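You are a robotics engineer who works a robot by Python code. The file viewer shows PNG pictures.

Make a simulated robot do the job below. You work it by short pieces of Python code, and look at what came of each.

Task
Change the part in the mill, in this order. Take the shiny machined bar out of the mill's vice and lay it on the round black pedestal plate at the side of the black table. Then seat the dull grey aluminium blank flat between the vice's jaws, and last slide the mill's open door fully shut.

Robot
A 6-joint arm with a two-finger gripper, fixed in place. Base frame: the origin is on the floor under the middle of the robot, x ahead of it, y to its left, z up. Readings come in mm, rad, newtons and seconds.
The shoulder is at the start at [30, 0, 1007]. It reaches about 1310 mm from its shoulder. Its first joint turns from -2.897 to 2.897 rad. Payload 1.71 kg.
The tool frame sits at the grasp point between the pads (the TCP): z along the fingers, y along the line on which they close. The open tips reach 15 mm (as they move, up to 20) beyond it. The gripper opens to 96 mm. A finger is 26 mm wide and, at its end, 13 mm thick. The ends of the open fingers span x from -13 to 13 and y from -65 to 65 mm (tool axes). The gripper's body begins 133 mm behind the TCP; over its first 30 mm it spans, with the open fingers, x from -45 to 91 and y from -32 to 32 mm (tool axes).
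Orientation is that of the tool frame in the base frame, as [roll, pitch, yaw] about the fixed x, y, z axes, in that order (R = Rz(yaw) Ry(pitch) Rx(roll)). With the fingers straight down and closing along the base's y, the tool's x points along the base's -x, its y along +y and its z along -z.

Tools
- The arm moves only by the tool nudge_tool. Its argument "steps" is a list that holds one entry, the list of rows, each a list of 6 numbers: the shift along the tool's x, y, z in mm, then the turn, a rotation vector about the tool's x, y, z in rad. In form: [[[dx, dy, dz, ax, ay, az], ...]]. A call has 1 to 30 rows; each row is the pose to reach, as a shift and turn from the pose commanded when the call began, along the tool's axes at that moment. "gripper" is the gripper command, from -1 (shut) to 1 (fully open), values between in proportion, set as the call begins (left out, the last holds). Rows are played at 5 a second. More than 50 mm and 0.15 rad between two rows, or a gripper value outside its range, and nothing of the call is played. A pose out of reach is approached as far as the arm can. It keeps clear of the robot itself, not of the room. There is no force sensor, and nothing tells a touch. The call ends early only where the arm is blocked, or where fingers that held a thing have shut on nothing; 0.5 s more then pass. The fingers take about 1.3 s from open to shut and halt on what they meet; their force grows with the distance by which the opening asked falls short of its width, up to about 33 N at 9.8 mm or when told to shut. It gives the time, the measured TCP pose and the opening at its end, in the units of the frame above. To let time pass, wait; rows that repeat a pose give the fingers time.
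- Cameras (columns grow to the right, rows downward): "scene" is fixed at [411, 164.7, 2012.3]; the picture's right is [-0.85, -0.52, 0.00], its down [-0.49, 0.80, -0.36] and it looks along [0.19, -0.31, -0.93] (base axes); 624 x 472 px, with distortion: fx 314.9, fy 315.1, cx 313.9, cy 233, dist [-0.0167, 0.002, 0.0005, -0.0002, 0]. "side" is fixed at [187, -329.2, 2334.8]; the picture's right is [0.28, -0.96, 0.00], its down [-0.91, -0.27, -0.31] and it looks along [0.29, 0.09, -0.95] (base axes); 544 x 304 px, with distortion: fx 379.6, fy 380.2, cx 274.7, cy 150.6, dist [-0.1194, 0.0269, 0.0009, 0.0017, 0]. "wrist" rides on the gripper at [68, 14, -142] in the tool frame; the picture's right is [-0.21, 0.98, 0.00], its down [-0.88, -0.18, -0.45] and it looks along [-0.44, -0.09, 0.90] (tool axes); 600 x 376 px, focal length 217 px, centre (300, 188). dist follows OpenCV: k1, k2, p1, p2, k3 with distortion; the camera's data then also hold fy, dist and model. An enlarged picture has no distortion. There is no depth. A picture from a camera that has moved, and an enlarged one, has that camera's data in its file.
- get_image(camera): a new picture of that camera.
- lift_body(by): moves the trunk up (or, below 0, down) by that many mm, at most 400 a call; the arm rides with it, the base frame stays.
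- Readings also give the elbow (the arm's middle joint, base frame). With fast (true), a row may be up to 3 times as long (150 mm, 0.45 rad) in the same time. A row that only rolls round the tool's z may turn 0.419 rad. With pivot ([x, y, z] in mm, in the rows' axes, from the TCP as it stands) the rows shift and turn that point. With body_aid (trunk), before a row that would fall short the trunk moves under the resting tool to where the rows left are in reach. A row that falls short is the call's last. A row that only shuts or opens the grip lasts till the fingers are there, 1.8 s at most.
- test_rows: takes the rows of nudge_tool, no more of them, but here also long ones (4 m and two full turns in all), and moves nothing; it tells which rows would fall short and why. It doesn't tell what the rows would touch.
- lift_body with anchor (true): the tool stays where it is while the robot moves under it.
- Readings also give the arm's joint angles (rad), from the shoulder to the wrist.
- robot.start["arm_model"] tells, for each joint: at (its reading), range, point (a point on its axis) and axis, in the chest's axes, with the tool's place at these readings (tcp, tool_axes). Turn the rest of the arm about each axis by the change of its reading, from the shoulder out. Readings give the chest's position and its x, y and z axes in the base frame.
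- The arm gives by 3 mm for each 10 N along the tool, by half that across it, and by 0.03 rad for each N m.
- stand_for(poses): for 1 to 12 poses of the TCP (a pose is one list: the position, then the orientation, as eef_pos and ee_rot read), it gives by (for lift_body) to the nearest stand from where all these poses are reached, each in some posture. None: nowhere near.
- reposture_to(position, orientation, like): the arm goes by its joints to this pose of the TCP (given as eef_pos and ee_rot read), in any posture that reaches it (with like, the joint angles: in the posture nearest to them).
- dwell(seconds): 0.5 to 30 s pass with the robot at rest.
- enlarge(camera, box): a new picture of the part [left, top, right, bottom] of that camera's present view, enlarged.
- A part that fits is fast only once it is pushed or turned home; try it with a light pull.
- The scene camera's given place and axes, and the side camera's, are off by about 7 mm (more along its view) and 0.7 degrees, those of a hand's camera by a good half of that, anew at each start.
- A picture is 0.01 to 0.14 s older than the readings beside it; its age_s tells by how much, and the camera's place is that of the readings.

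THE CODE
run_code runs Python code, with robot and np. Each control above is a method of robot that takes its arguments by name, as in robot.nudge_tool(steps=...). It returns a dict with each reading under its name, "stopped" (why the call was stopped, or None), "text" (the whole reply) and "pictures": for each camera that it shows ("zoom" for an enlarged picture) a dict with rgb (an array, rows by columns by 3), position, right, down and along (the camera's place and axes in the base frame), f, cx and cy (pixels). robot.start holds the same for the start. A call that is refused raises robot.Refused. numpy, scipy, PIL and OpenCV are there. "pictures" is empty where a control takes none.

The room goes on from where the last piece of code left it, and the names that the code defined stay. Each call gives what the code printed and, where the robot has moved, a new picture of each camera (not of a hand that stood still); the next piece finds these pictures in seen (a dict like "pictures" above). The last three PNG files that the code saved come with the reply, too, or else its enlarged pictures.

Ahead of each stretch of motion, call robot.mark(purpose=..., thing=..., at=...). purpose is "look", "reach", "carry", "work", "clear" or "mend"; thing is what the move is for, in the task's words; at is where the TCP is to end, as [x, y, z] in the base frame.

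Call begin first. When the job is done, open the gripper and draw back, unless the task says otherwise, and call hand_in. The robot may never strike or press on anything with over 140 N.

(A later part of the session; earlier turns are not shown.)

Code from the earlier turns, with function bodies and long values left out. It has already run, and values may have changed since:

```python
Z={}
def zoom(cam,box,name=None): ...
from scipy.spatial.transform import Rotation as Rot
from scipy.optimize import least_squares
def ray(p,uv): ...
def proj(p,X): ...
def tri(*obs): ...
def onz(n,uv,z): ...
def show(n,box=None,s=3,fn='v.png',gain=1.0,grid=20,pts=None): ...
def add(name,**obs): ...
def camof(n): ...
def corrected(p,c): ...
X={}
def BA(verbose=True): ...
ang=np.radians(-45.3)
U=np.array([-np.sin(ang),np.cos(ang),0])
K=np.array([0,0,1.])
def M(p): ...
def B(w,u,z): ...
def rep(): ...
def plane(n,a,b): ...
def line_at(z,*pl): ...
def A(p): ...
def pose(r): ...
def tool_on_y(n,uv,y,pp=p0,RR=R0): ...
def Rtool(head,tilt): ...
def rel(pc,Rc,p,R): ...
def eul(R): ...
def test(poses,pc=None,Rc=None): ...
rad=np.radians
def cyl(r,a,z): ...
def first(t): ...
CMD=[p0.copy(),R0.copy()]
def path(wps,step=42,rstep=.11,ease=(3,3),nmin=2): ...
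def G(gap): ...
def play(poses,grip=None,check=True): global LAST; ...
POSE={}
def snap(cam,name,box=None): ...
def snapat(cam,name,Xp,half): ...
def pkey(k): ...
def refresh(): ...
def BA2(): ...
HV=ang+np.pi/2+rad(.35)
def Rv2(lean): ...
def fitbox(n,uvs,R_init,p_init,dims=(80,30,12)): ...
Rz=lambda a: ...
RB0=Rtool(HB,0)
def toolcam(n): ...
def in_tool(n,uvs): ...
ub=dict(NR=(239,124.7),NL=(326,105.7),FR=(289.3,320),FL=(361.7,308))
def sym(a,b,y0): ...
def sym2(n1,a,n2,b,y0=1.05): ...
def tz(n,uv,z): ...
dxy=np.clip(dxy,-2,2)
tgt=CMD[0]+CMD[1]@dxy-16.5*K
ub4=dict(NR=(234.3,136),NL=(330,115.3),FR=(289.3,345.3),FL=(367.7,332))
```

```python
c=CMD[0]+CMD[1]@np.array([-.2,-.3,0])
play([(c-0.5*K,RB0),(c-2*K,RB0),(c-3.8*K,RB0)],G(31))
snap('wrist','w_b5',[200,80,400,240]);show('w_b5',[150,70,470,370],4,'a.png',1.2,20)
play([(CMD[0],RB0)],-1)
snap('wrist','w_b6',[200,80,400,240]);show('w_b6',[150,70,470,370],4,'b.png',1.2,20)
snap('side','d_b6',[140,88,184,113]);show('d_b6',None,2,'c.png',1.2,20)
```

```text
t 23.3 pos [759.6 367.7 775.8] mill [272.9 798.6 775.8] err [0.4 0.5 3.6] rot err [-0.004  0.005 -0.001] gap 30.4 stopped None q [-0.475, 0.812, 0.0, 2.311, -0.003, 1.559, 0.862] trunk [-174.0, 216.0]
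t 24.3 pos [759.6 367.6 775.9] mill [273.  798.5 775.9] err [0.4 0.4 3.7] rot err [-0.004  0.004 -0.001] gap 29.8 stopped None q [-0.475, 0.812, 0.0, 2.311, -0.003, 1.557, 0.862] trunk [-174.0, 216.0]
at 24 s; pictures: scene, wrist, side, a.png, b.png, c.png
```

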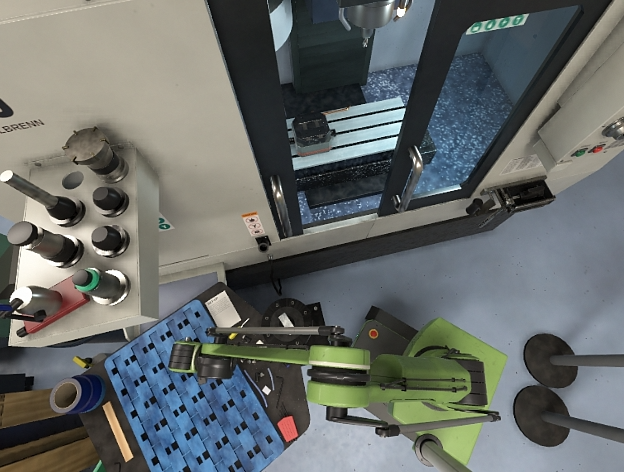

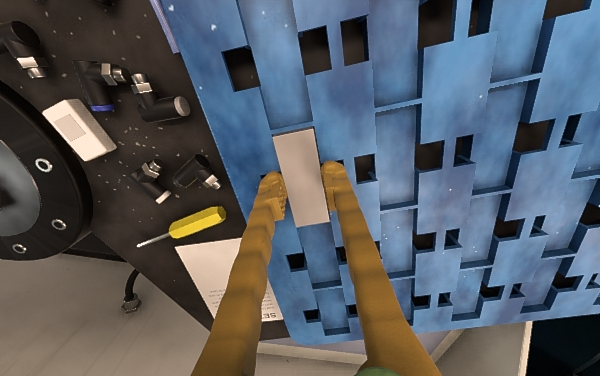

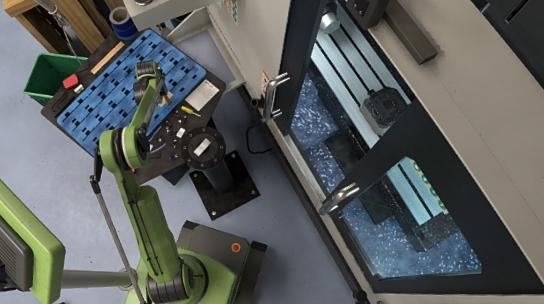

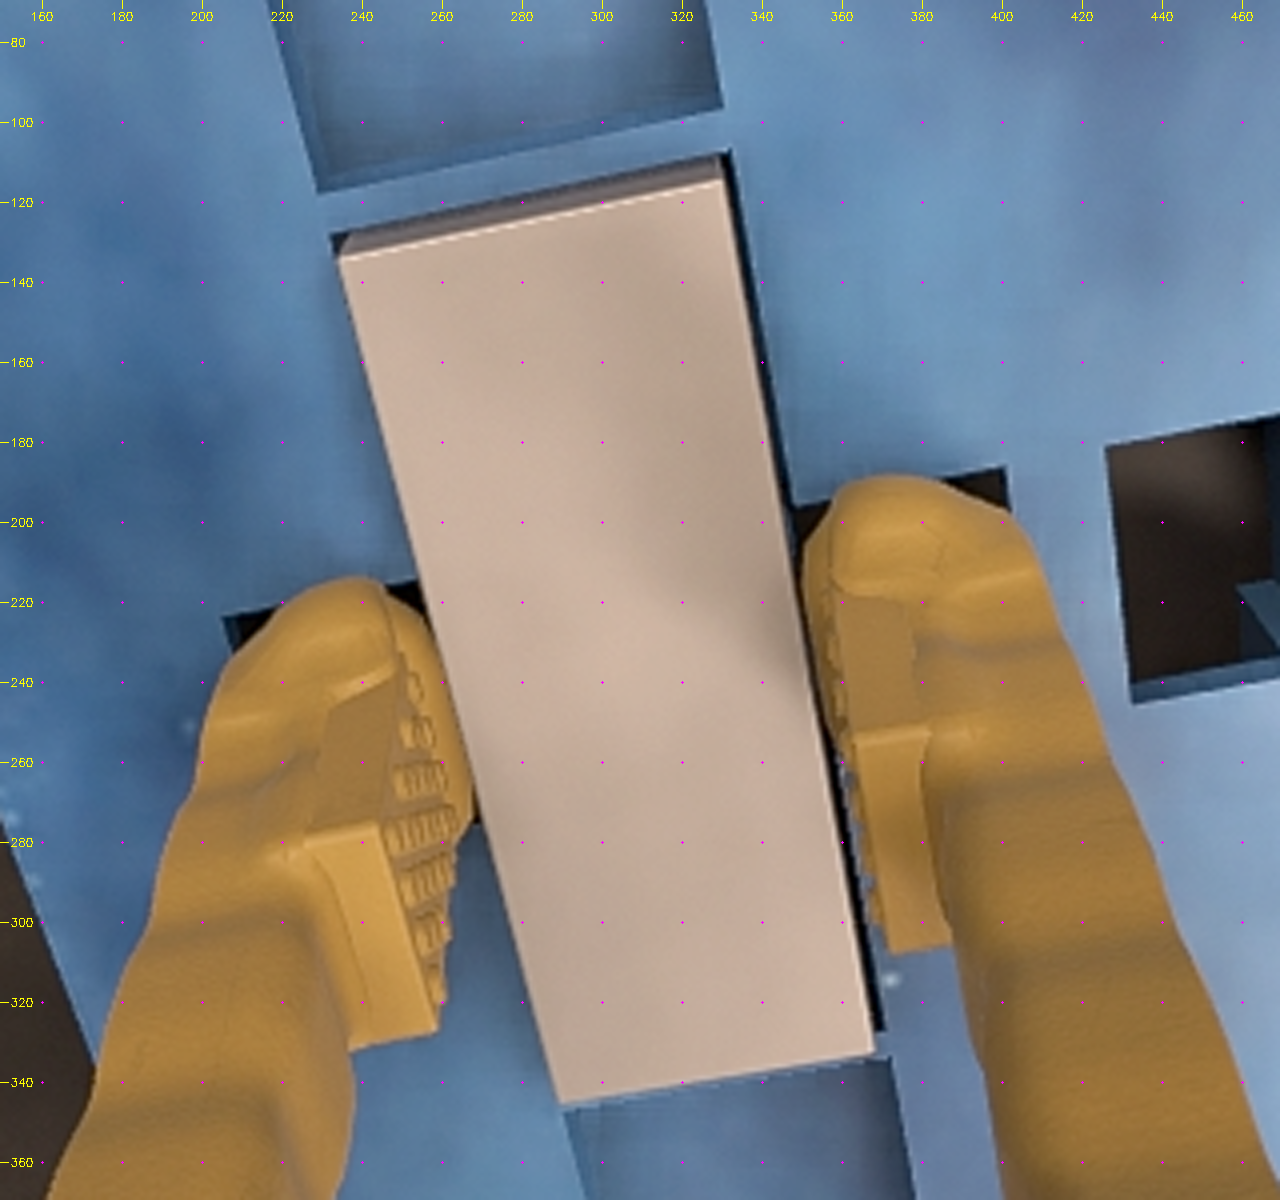

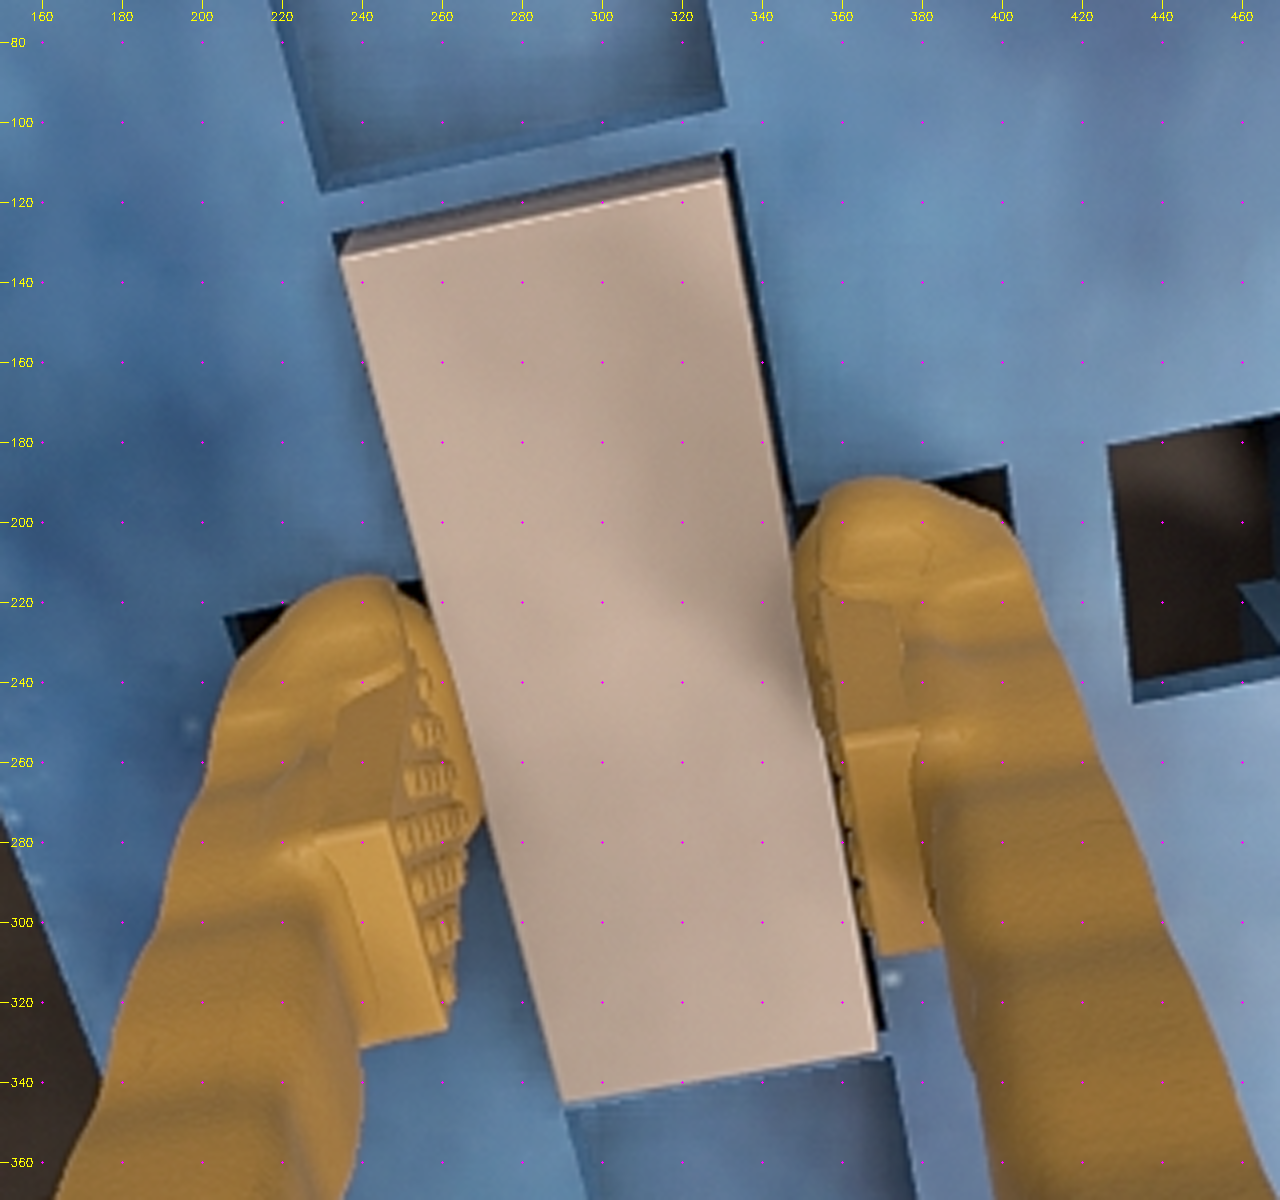

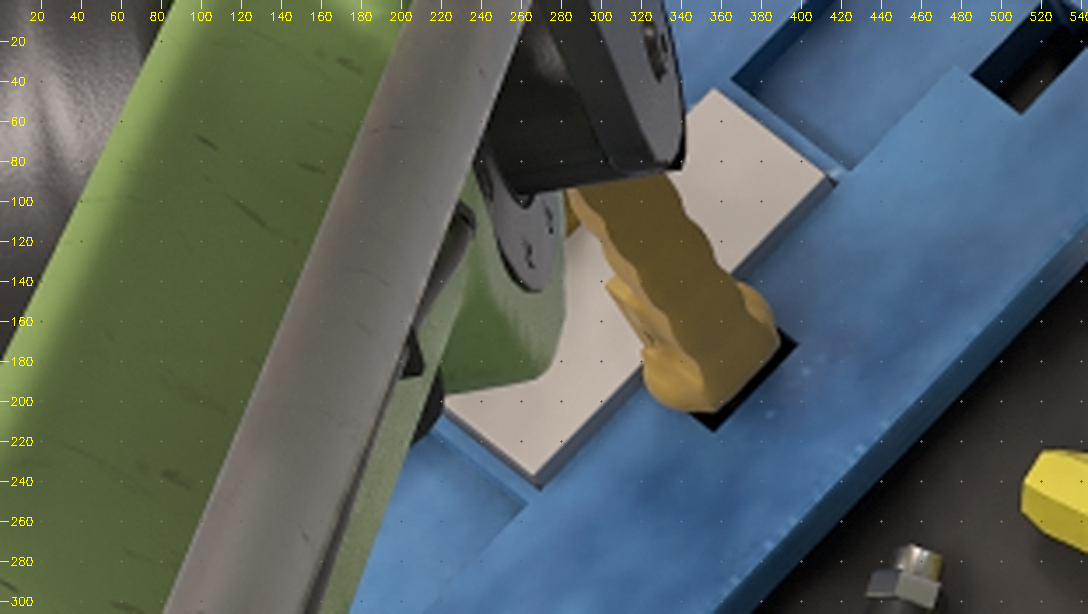

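```python
seat=B(1061.3,241.5,983)
robot.mark(purpose='carry',thing='dull grey aluminium blank',at=list(map(float,seat)))
play(path([(CMD[0]+30*K,RB0)],step=14,ease=(3,1.5)))
snap('wrist','w_b7',[200,80,400,240]);show('w_b7',[150,70,470,370],4,'b.png',1.2,20)
```

```text
t 25.6 pos [759.6 366.9 803.9] mill [273.5 798.  803.9] err [ 0.4 -0.3  1.7] rot err [-0.001  0.003 -0.003] gap 29.8 stopped None q [-0.473, 0.775, 0.0, 2.269, -0.003, 1.559, 0.86] trunk [-174.0, 216.0]
at 26 s; pictures: scene, wrist, side, b.png
```

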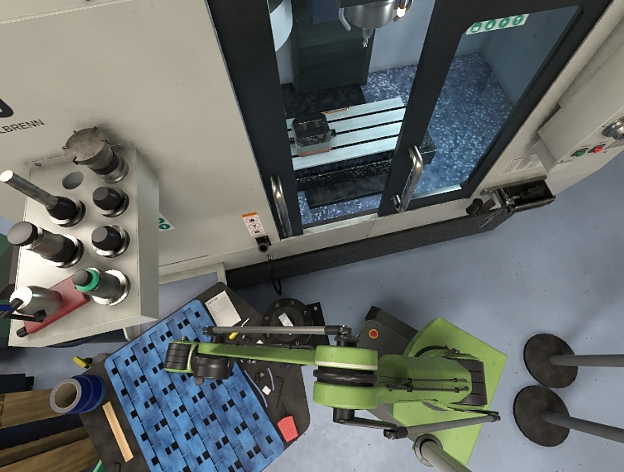

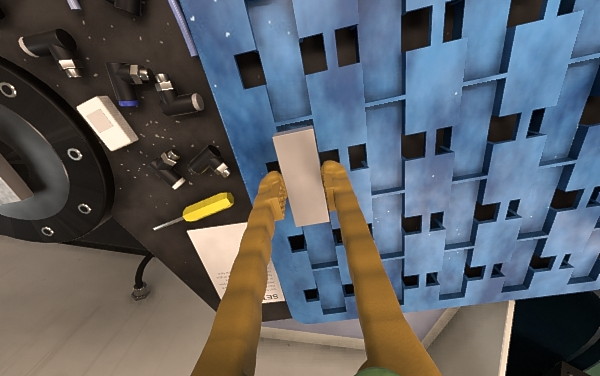

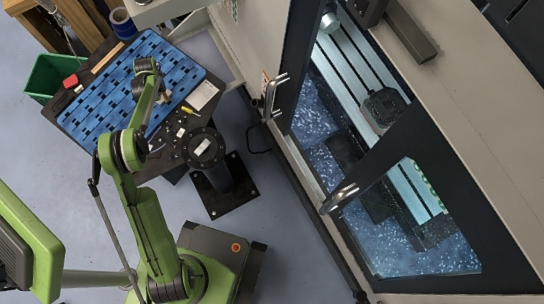

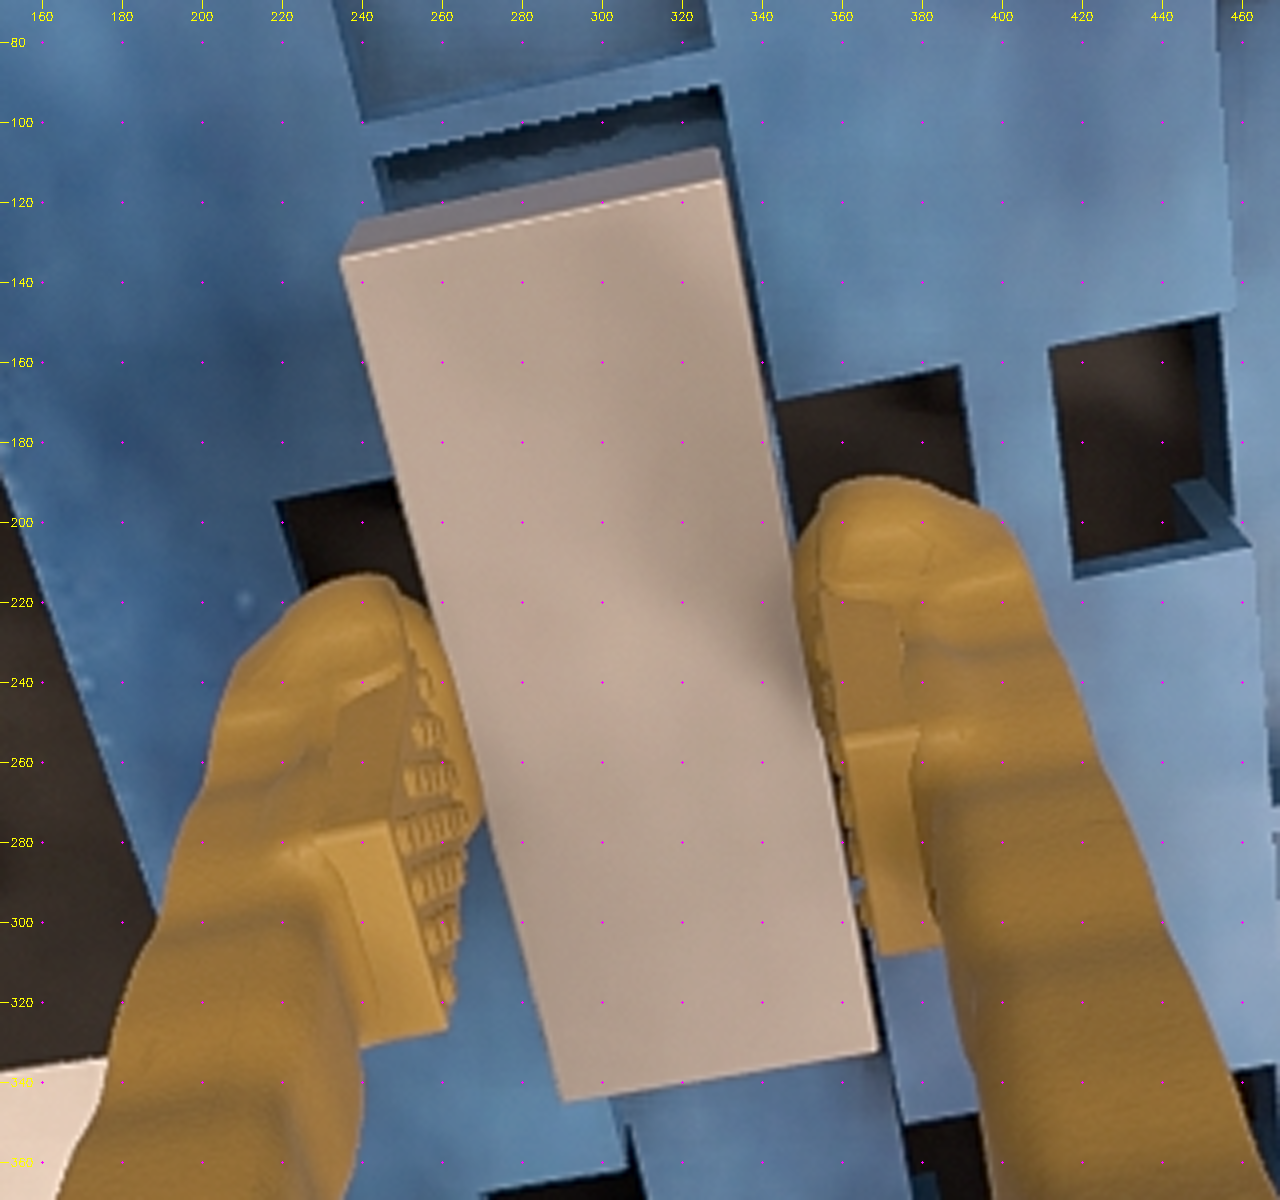

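```python
ub7=dict(NR=(234,134),NL=(330.5,113.7),FR=(290.5,345.3),FL=(369.3,332),NRlo=(238.7,124.3),NLlo=(328.7,105.5))
for dims in((81,30,12),(81.3,30.2,12.5),(82,30.5,13)):
    Z['w_tmp']=toolcam('w_b7');cH,RH=fitbox('w_tmp',ub7,np.diag([-1.,1,-1]),np.array([0,0,10.]),dims);del Z['w_tmp']
RS=Rv2(4)
def wps_in():
    return [(cyl(700,17,962),Rtool(rad(-11),0)),(cyl(620,3,985),Rtool(rad(5),0)),(cyl(600,-12,1010),Rtool(rad(20),0)),(cyl(640,-25,1028),Rtool(rad(34),0)),(B(740,207,1035),Rv2(1)),(B(990,233,1028),RS),(B(1058.5,241.5,1008),RS)]
pl=path([(p-150*K,R) for p,R in wps_in()],step=40);print(len(pl))
t=test(pl[-30:],*CMD);print(t);assert 'every' in t
LAST=robot.lift_body(by=150);print(LAST['text'])
CMD[0]=CMD[0]+150*K
assert abs(pose(LAST)[0][2]-CMD[0][2])<5 and LAST['finger_gap']>28
pl=path(wps_in(),step=42);print(len(pl))
play(pl)
snap('wrist','w_s1',[185,70,415,250]);show('w_s1',None,2,'a.png',1.5,40,[proj(Z['w_s1'],X[n]) for n in X if n[0] in 'hj' and n[:3] not in('blk','hex')])
snap('scene','s_s1',[265,70,385,165]);show('s_s1',None,2,'b.png',1.3,40)
```

```text
top centre [ 0.4  1.2 15.2] [-0.6  1.1 15.2] rpy deg [-179.986   -0.116  179.911] res 0.54
top centre [ 0.   1.1 16. ] [-0.8  0.8 16. ] rpy deg [179.944   0.079 179.895] res 0.47
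top centre [-0.7  1.  17.5] [-1.2  0.2 17.5] rpy deg [179.866   0.182 179.887] res 0.43
30
every row is in reach
clock: 27.9
eef_pos: [759.3, 366.1, 952.9]
ee_rot: [3.141, -0.003, 2.755]
finger_gap: 29.8
joint angles: [-0.475, 0.771, 0.0, 2.272, -0.003, 1.559, 0.862]
elbow: [340.8, 158.6, 1517.3]
trunk travel left (down, up): [-324.0, 66.0]
chest position: [18.3, 1.1, 1157.0]
chest axes: [[0.9999, 0.0, -0.0158], [0.0, 1.0, -0.0001], [0.0158, 0.0001, 0.9999]]
29
t 34.2 pos [ 916.  -582.9 1009.2] mill [1058.6  241.1 1009.2] err [-0.2 -0.4  1.2] rot err [ 0.002 -0.002 -0.   ] gap 29.8 stopped None q [0.588, 1.218, 0.0, 1.691, -0.005, 1.487, -1.374] trunk [-324.0, 66.0]
at 34 s; pictures: scene, wrist, side, a.png, b.png
```

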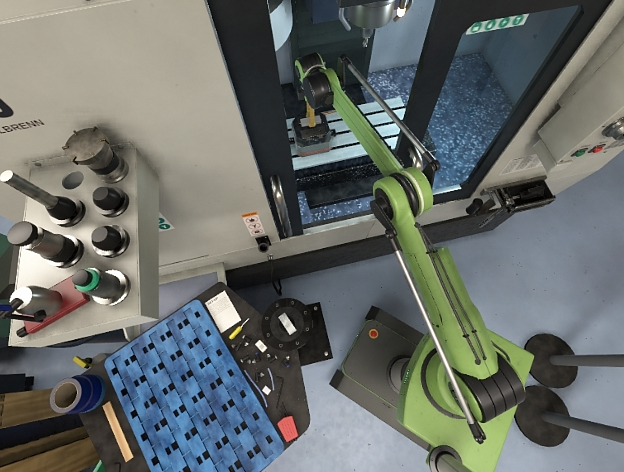

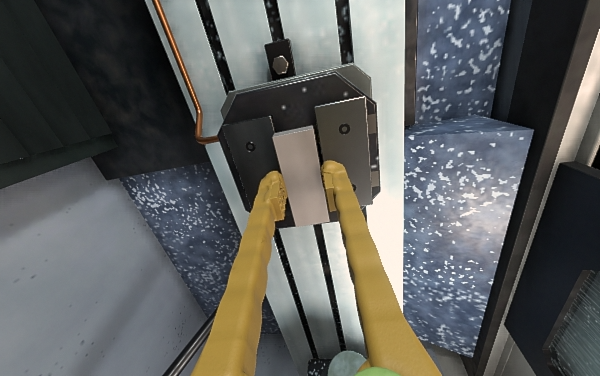

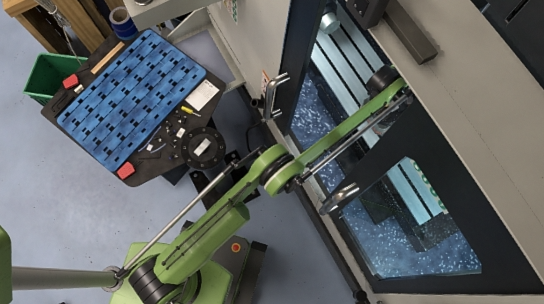

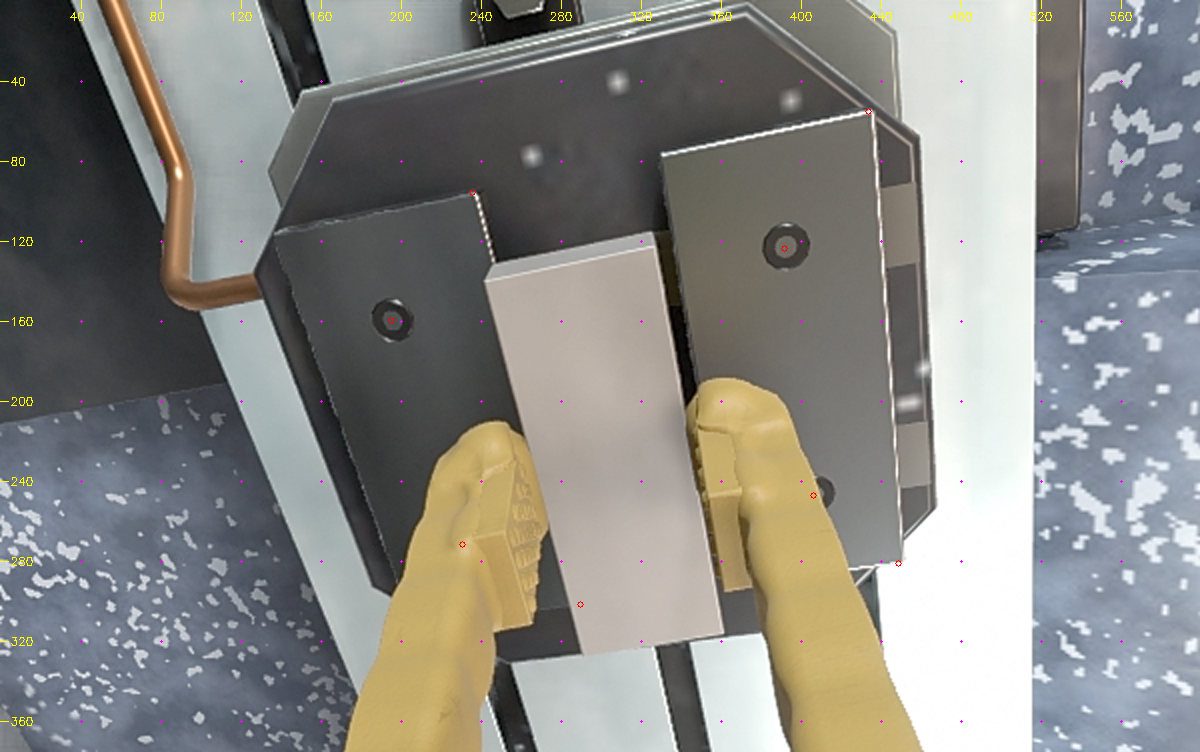

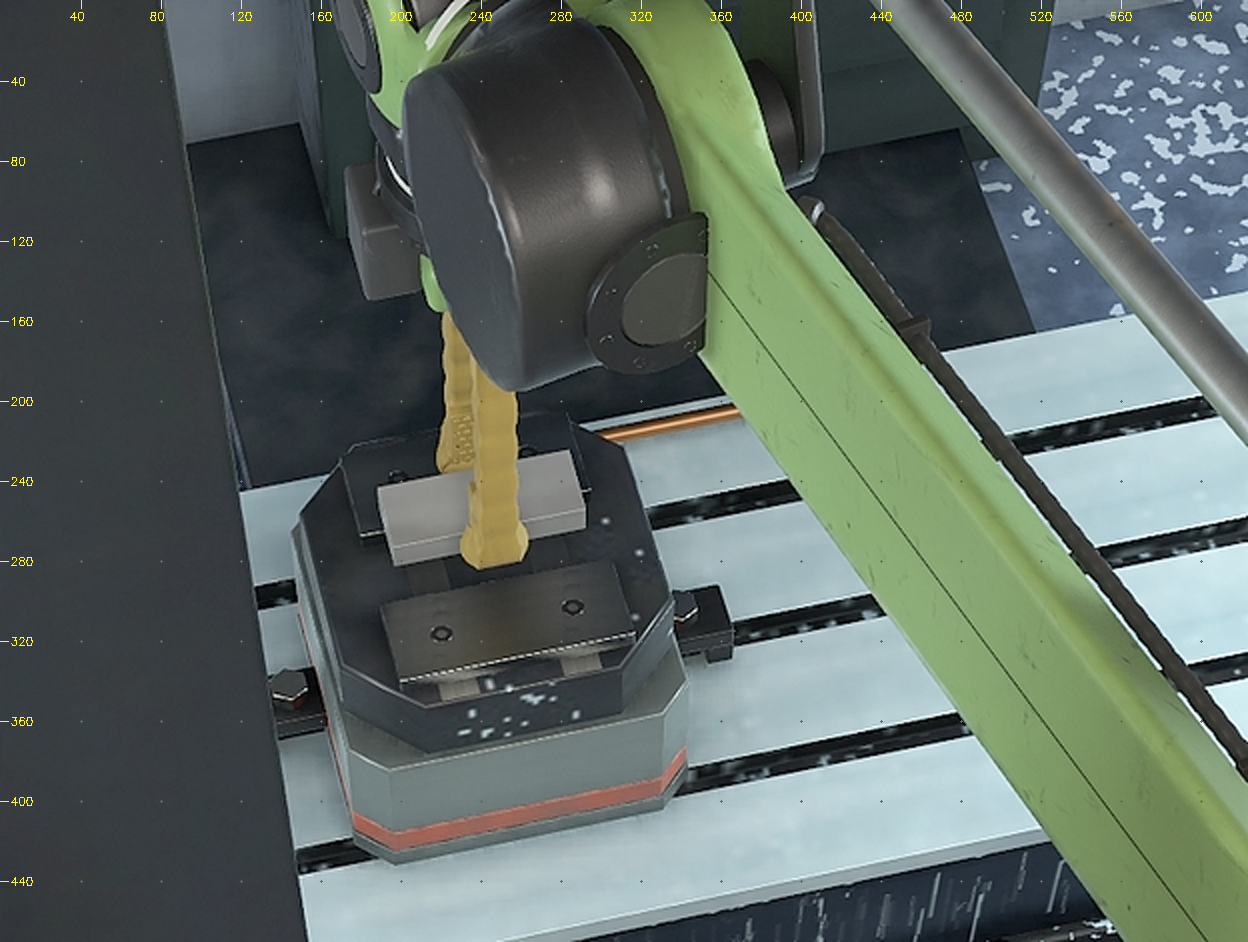

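```python
us=dict(NR=(241.5,140.3),NL=(327.3,122.5),FR=(291,327),FL=(361,315.5),NRlo=(245.5,131.5),NLlo=(325.5,115))
DB=(81.3,30.2,12.5)
cs,Rs=fitbox('w_s1',us,Rz(HV),B(1060,241,992),DB)
print('bottom centre',M(cs-12.5*Rs[:,2]))
for nm,uv in dict(farR=(238,95),nearR=(330.5,76.5),nearMid=(347,190),outerR=(435,54.5),outerL=(450.5,280.5),hFR=(195.5,159.3),hNR=(392.3,122)).items(): print(nm,M(onz('w_s1',uv,962)))
for lean in(2,2.5,3,4):
    print(lean,test([(B(w,242,981),Rv2(lean)) for w in(1060.5,1063,1066,1069,1072)],*CMD)[:120])
```

```text
top centre [ 917.8 -582.2  991.8] [1059.4  242.9  991.8] rpy deg [-4.19   0.413 44.951] res 0.35
bottom centre [1060.3  242.8  979.4]
farR [1079.4  191.2  962. ]
nearR [1042.2  191.2  962. ]
nearMid [1042.9  238.   962. ]
outerR [1002.9  190.9  962. ]
outerL [1002.3  290.2  962. ]
hFR [1104.4  213.4  962. ]
hNR [1020.9  212.7  962. ]
2 would fall short: row 4, 5 (row 4: joint 2 at its end (1 is at the shoulder); short by 4.0 mm and 0.0 rad; no clear post
2.5 would fall short: row 5 (row 5: joint 2 at its end (1 is at the shoulder); short by 5.0 mm and 0.0 rad; no clear posture
3 every row is in reach
4 every row is in reach
at 34 s; pictures: scene, wrist, side
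```

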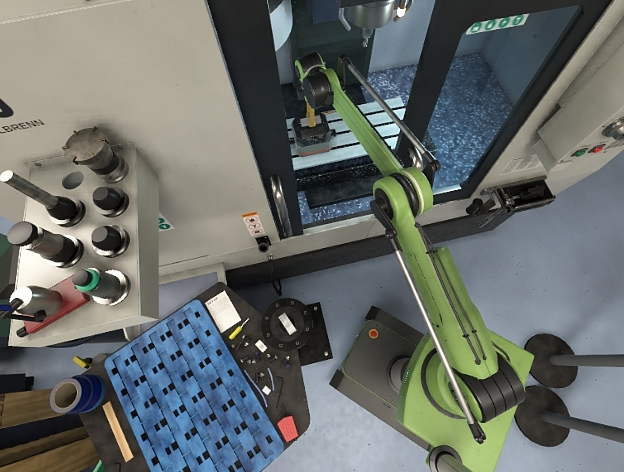

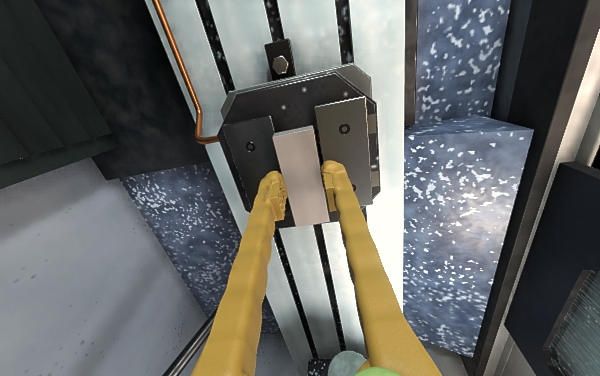

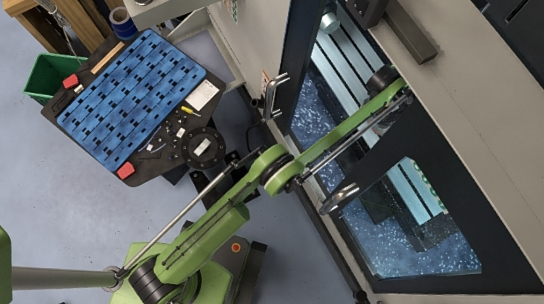

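```python
RS=Rv2(2);seat=B(1060.0,239.8,982.3)
robot.mark(purpose='carry',thing='dull grey aluminium blank',at=list(map(float,seat)))
play(path([(B(1059.9,240,995),Rv2(2.3)),(seat,RS)],step=10,ease=(1.5,3)))
snap('wrist','w_s2',[185,70,415,250]);show('w_s2',[120,40,480,350],3,'a.png',1.5,20)
snap('scene','s_s2',[265,95,365,170]);show('s_s2',[160,70,420,320],4,'b.png',1.4,20)
```

```text
t 35.4 pos [ 915.2 -584.7  986.7] mill [1059.4  239.2  986.7] err [-0.8  0.1  4.4] rot err [-0.001  0.005  0.002] gap 29.8 stopped None q [0.592, 1.281, 0.0, 1.674, 0.0, 1.525, -1.377] trunk [-324.0, 66.0]
at 35 s; pictures: scene, wrist, side, a.png, b.png
```

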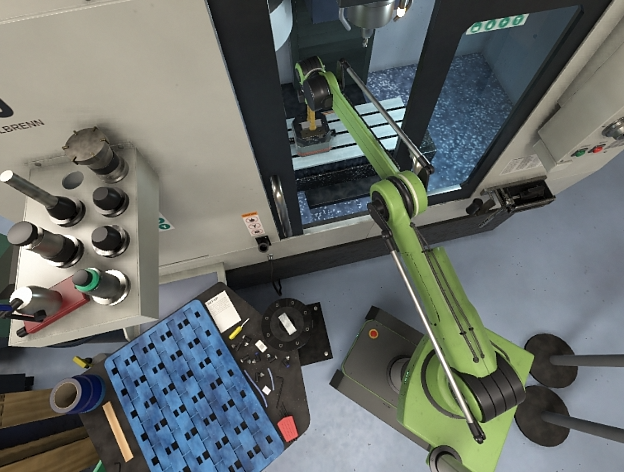

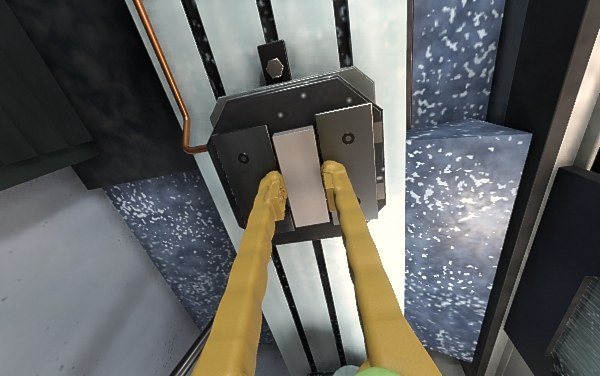

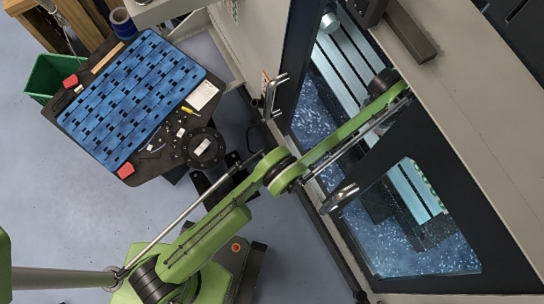

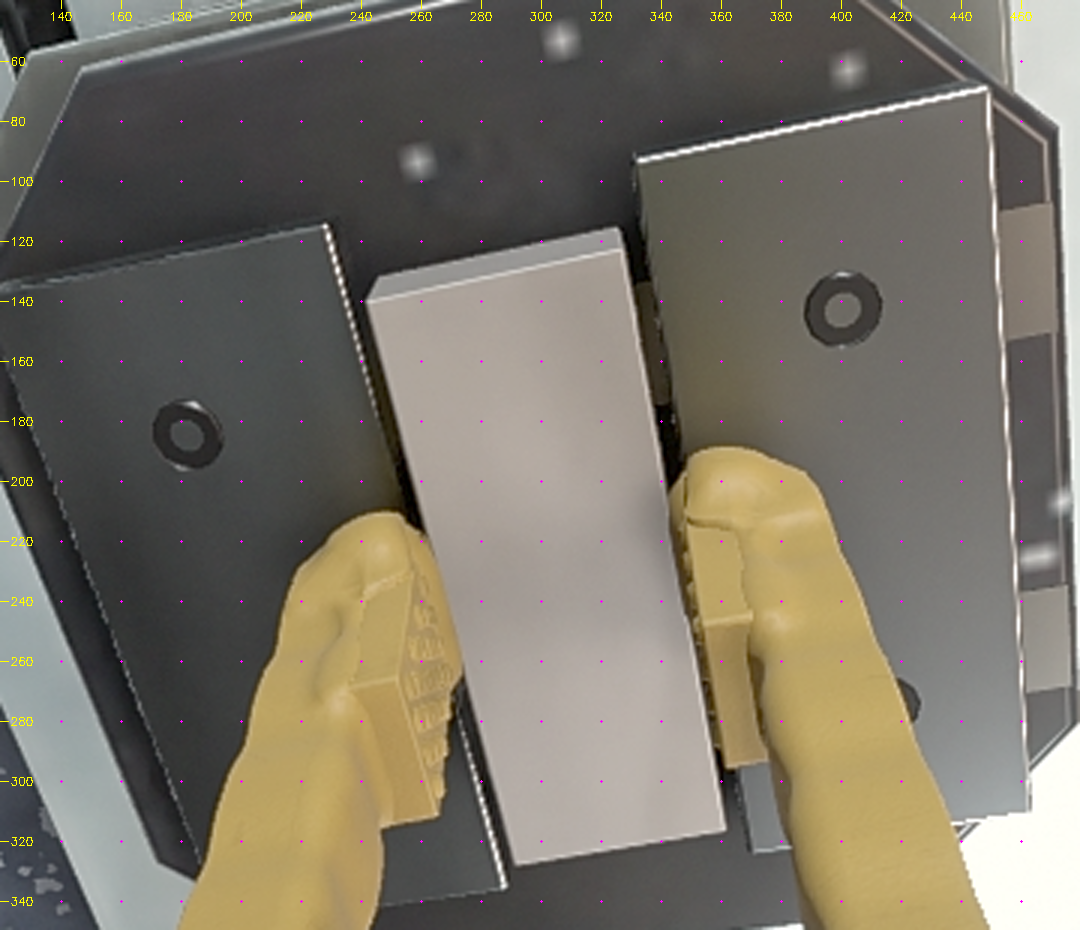

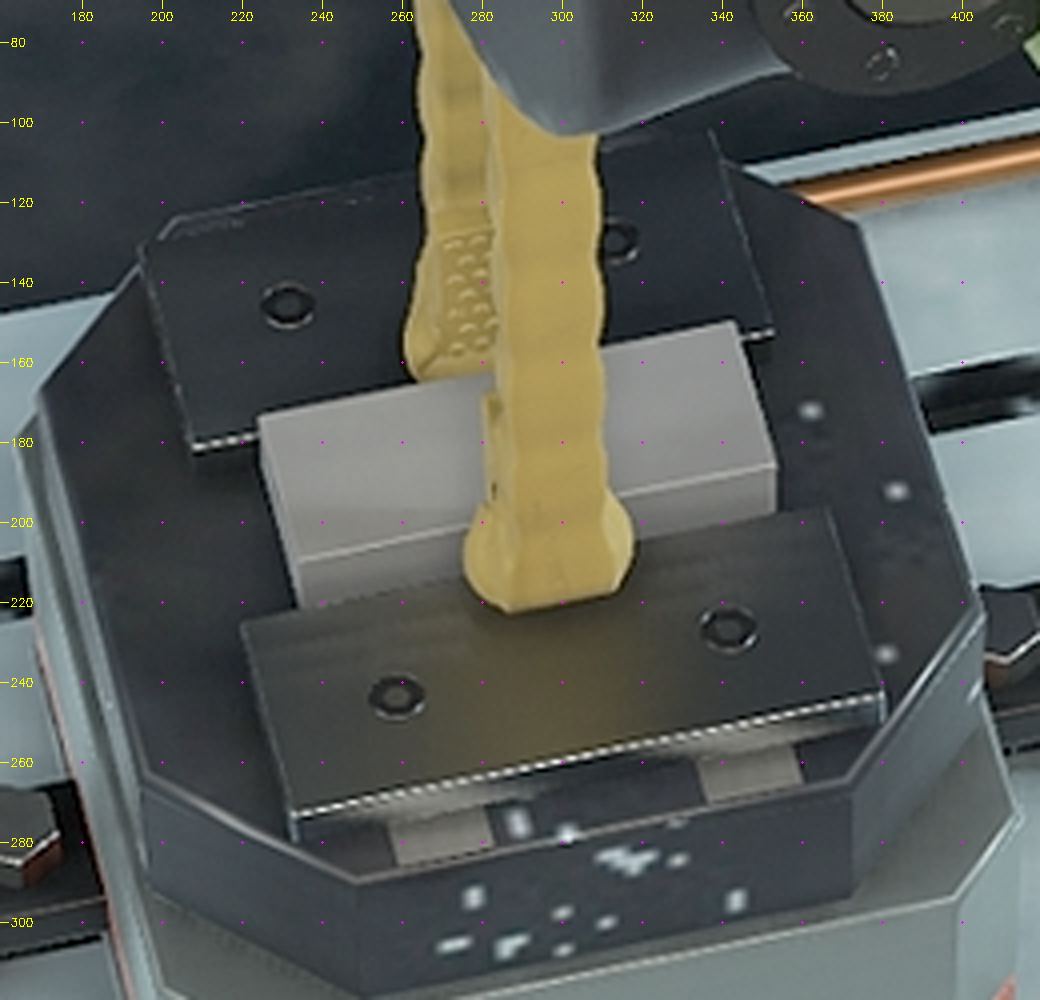

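```python
def pnp(n,obs):
    tc=toolcam(n);pp,RR=POSE[n]
    def f(x):
        R=Rot.from_rotvec(x[3:]).as_matrix()@RR
        return np.r_[np.concatenate([proj(tc,R.T@(X[k]-pp-x[:3]))-uv for k,uv in obs.items()])/.6,x[3:]/.004]
    s=least_squares(f,np.zeros(6),x_scale='jac');print('pose corr',s.x,np.abs(s.fun).max());return pp+s.x[:3],Rot.from_rotvec(s.x[3:]).as_matrix()@RR
pt,Rt=pnp('w_s2',dict(hFR=(182,184.5),hNR=(400.3,142.7),jNR=(449.5,68.5),jNL=(463,309.5),jFNR=(229,114.5),jFNL=(288.5,335.5)))
print('blank top',M(pt+Rt@[0,1.1,16]),'bottom',M(pt+Rt@[0,1.1,28.5]),'tips',M(pt+Rt@[0,1.1+20,21]),M(pt+Rt@[0,1.1+30,21]),M(pt+Rt@[0,1.1-20,21]))
```

```text
pose corr [ 2.011 -0.908 -0.681  0.003 -0.    -0.   ] 2.041217172913908
blank top [1060.8  240.   970. ] bottom [1061.2  240.   957.5] tips [1041.   239.9  964.4] [1031.   239.9  964. ] [1081.   240.1  965.6]
at 35 s; pictures: none, as the robot has not moved
```

```python
play([(CMD[0]-2.2*K,RS)])
robot.mark(purpose='clear',thing='dull grey aluminium blank',at=list(map(float,CMD[0])))
play([(CMD[0],RS)],G(52))
snap('wrist','w_s3',[185,70,415,250]);show('w_s3',[120,40,480,350],3,'a.png',1.5,20)
snap('scene','s_s3',[265,95,365,170]);show('s_s3',[160,70,420,320],4,'b.png',1.4,20)
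```

```text
t 35.7 pos [ 915.2 -584.7  986.5] mill [1059.4  239.2  986.5] err [-0.8  0.1  6.4] rot err [-0.002  0.005  0.002] gap 29.8 stopped None q [0.592, 1.288, 0.0, 1.669, -0.002, 1.529, -1.377] trunk [-324.0, 66.0]
t 36.7 pos [ 916.6 -585.6  985.1] mill [1061.   239.6  985.1] err [ 0.6 -0.8  5. ] rot err [-0.009 -0.     0.002] gap 51.3 stopped None q [0.593, 1.299, 0.0, 1.658, 0.003, 1.532, -1.379] trunk [-324.0, 66.0]
at 37 s; pictures: scene, wrist, side, a.png, b.png
```

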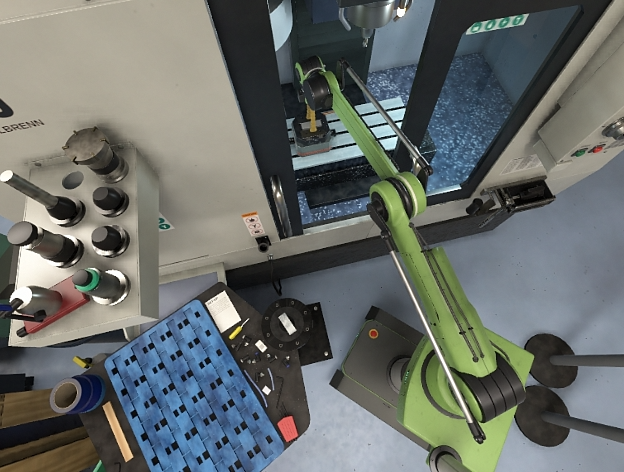

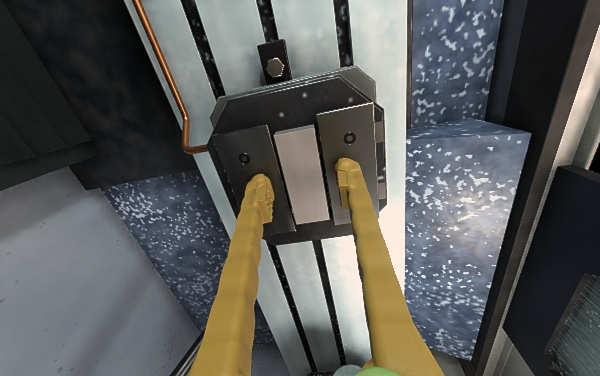

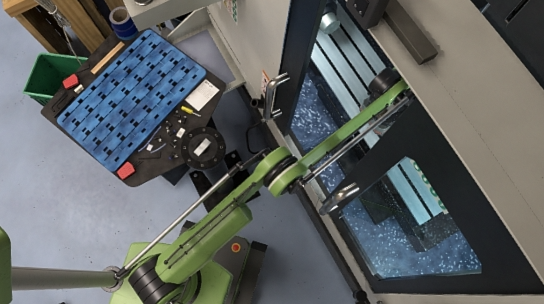

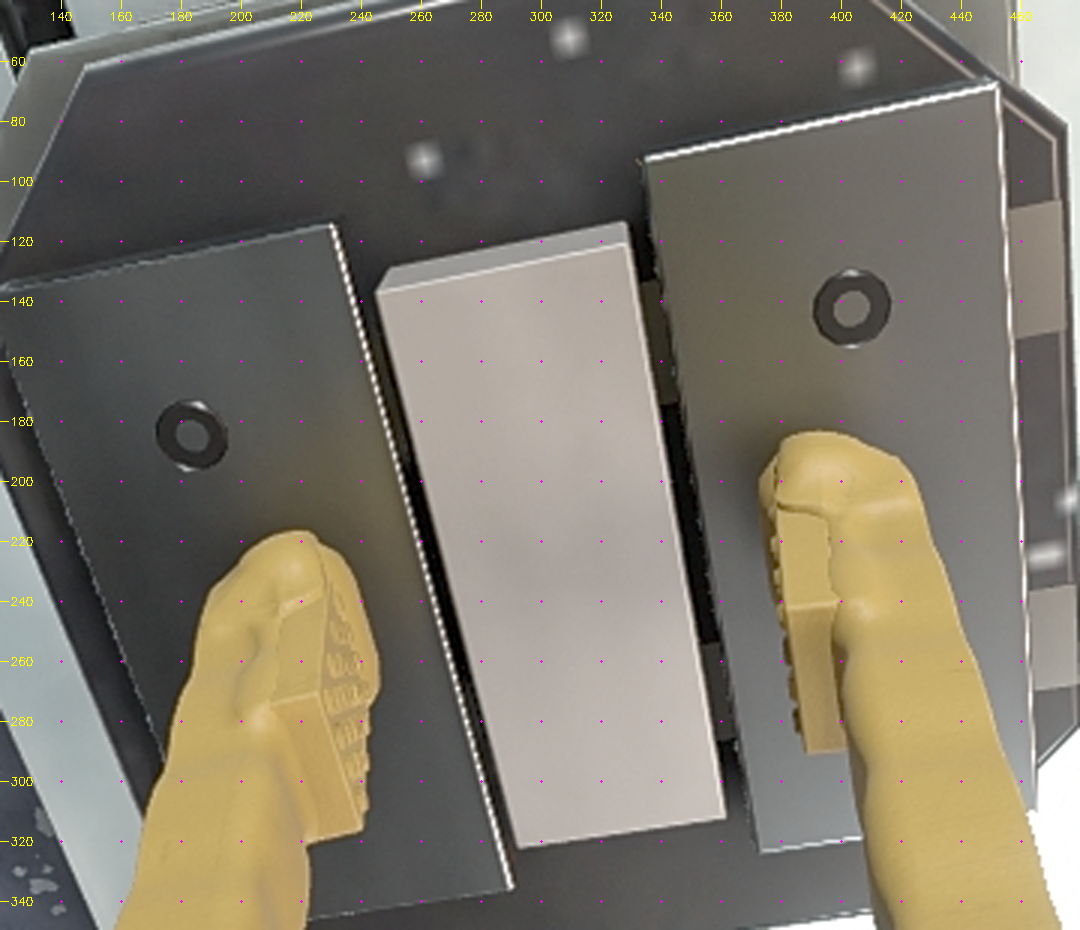

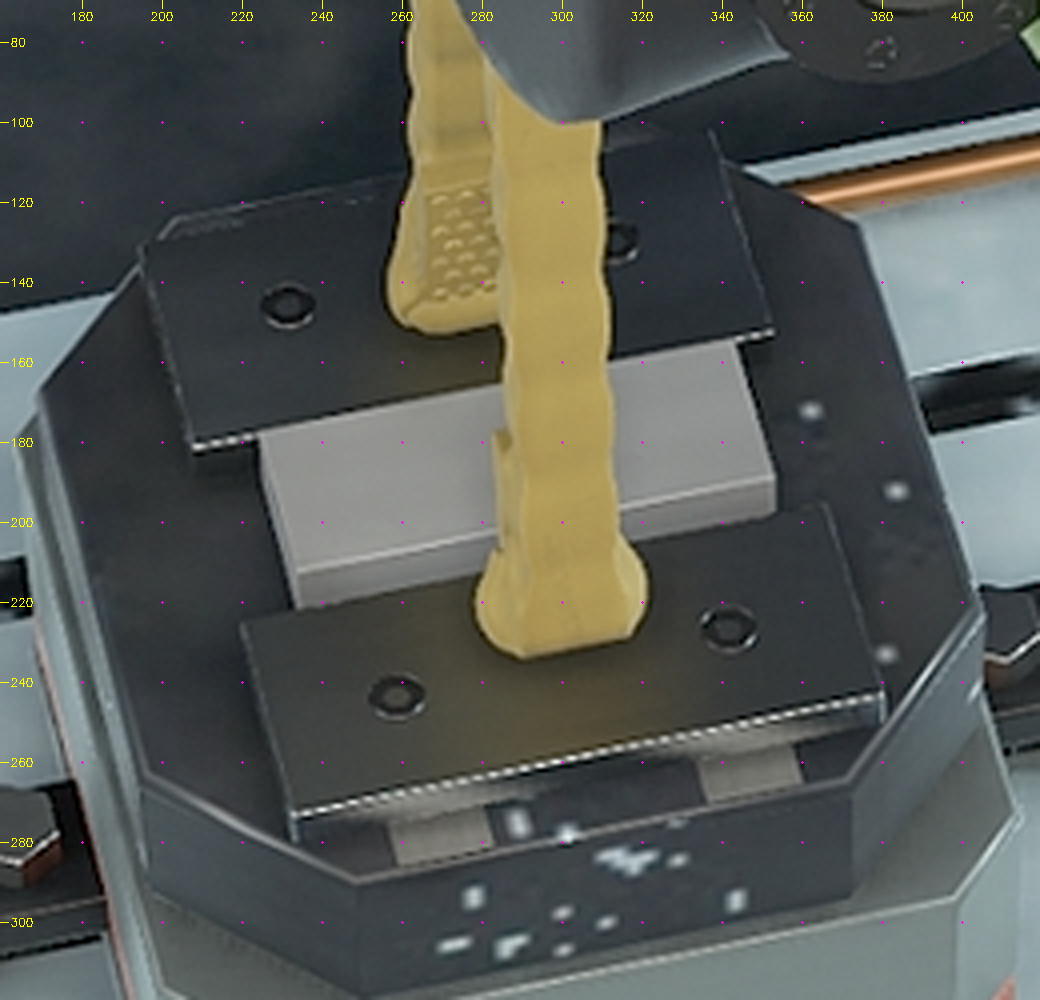

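```python
pt,Rt=pnp('w_s3',dict(hFR=(183.3,184.5),hNR=(403.3,142.2),jNR=(452.5,67.5),jNL=(465,309),jFNR=(231,114.5),jFNL=(290.5,336)))
Z['w_tmp']=toolcam('w_s3');c3,R3=fitbox('w_tmp',dict(NR=(244.7,137.3),NL=(329.3,120),FR=(292.3,322.5),FL=(361.5,311.5),NRlo=(249,129),NLlo=(327.7,113)),np.diag([-1.,1,-1]),np.array([0,0,10.]),DB);del Z['w_tmp']
print('seated top',M(pt+Rt@c3),Rot.from_matrix(Rt@R3).as_euler('xyz',degrees=True))
rep()
for z in(850,1200,1600):
    print('left door edge',M(line_at(z,plane('s_l',(403,10),(452,340)),plane('d_l',(374,0),(290,300)))),'right',M(line_at(z,plane('s_h',(240,0),(108,454)),plane('d_h',(325,0),(155,186)))),'left handle',M(line_at(z,plane('s_l',(341,190),(375,335)),plane('d_l',(230,130),(218,225)))))
def onu(n,uv,u):
    o,d=ray(Z[n],uv);return o+d*(u-o@U)/(d@U)
for uv in[(302,67),(280,76),(260,86),(243,98),(233,112),(229,130)]: print(uv,M(onu('d_l',uv,428.5)))
print('sill dir',[M(onz('s_door',uv,806)) for uv in[(55,430),(222,392),(385,356)]])
RD=Rtool(ang+rad(.3),rad(10))
wpd=[(CMD[0]+B(-3,0,36),RS),(B(960,231,1055),Rtool(rad(25),rad(1))),(B(780,218,1145),Rtool(rad(-12),rad(5))),(B(662,265,1230),Rtool(rad(-38),rad(9))),(B(645,370,1262),RD),(B(651,428.5,1250),RD)]
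pl=path(wpd);print(len(pl),test(pl+[(B(659,428.5,1199),RD),(B(660,260,1199),RD),(B(661,95,1199),RD),(B(650,100,1260),RD),(B(600,150,1300),Rtool(ang,rad(3)))],*CMD))
```

```text
pose corr [ 1.417 -0.798  0.217  0.003  0.    -0.   ] 2.1353127696189254
top centre [-0.1  1.7 19.5] [-1.2  1.1 19.5] rpy deg [-179.696   -0.095 -179.721] res 0.27
seated top [1061.3  240.2  965.8] [-1.041 -0.022 44.653]
bFL [1101.2  256.5  974.6]
bFR [1101.8  226.6  974.6]
bNL [1020.9  256.2  974.4]
bNR [1021.3  226.3  974.4]
cautTL [ 670.   565.3 1060. ]
cautTR [ 669.8  513.1 1061. ]
cautBL [655.3 564.8 899.3]
cautBR [655.7 512.7 899. ]
sillL [650.5 466.8 802.7]
tube [604.9 530.8 885.2]
ped [328.9 506.9 750.4]
blk1 [315.2 800.4 760.1]
hTopRoot [ 491.3 -497.  1201.1] [ 698.8   -0.4 1201.1] [0.4, 0.4]
hBotRoot [ 472.4 -480.3  928.9] [673.7  -2.1 928.9] [0.2, 0.2]
lTopRoot [ 793.5 -193.3 1199.6] [ 695.6  428.  1199.6] [0.1, 0.1]
seam [ 504.  -421.6  808.3] [654.1  61.7 808.3] [0.4, 0.4]
left door edge [664.  368.6 850. ] right [667.2  44.7 850. ] left handle [602.9 428.5 850. ]
left door edge [ 696.9  367.9 1200. ] right [ 699.4   45.1 1200. ] left handle [ 630.6  426.1 1200. ]
left door edge [ 734.5  367.1 1600. ] right [ 736.1   45.7 1600. ] left handle [ 662.2  423.3 1600. ]
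(302, 67) [ 695.9  428.5 1198.7]
(280, 76) [ 675.2  428.5 1201.6]
(260, 86) [ 656.5  428.5 1201. ]
(243, 98) [ 640.7  428.5 1194.5]
(233, 112) [ 631.2  428.5 1178.4]
(229, 130) [ 627.   428.5 1149.2]
sill dir [array([655.6, 462.6, 806. ]), array([659.2,  56.4, 806. ]), array([ 660.1, -356.4,  806. ])]
21 every row is in reach
at 37 s; pictures: scene, wrist, side
```

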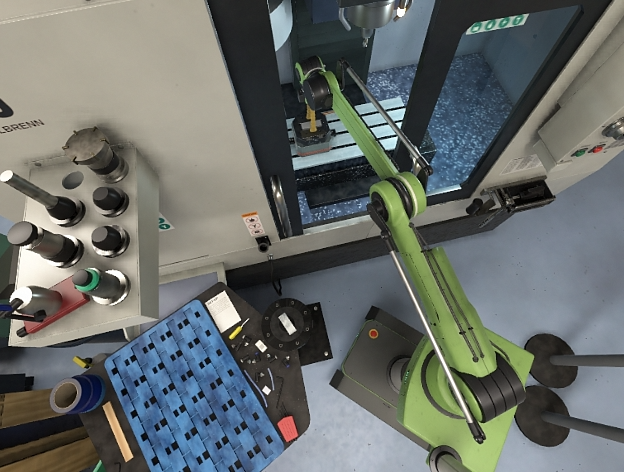

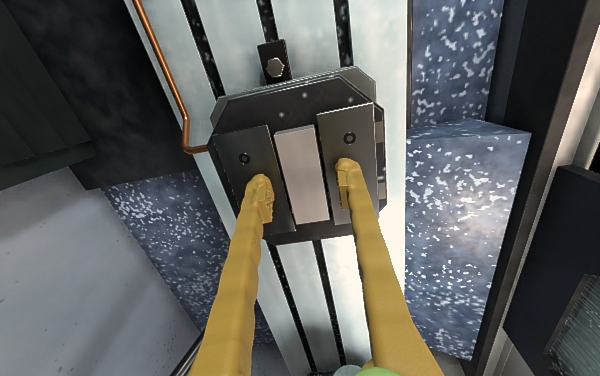

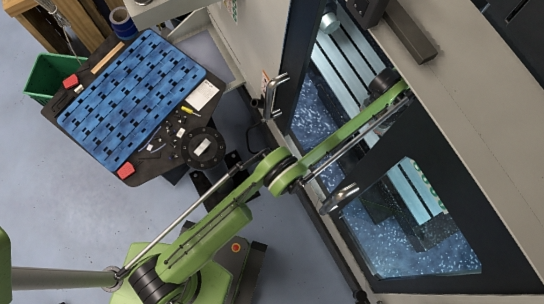

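```python
hg=B(645,427.3,1192)
wpd=[(CMD[0]+B(-3,0,36),RS),(B(960,231,1055),Rtool(rad(25),rad(1))),(B(780,218,1145),Rtool(rad(-12),rad(5))),(B(658,265,1230),Rtool(rad(-38),rad(9))),(B(634,375,1262),RD),(hg-55*RD[:,2],RD)]
robot.mark(purpose='reach',thing="mill's open door",at=list(map(float,hg)))
play(path(wpd))
snap('wrist','w_h1',[185,70,415,250]);show('w_h1',None,2,'a.png',1.3,40,[proj(Z['w_h1'],B(w,427.3,z)) for w,z in[(696,1199),(675,1201),(656,1201),(641,1194),(631,1178),(627,1149),(615,1000)]])
snap('scene','s_s4',[265,95,365,170]);show('s_s4',[160,70,420,320],4,'b.png',1.4,20)
snap('side','d_s4',[340,82,430,132]);show('d_s4',[150,30,420,270],4,'c.png',1.4,20)
```

```text
t 42.0 pos [ 749.5 -152.  1246.9] mill [ 635.2  425.8 1246.9] err [-1.2 -0.8  0.7] rot err [-0.001 -0.001 -0.001] gap 51.4 stopped None q [0.18, 0.274, 0.0, 1.859, -0.098, 1.41, 0.613] trunk [-324.0, 66.0]
at 42 s; pictures: scene, wrist, side, a.png, b.png, c.png
```

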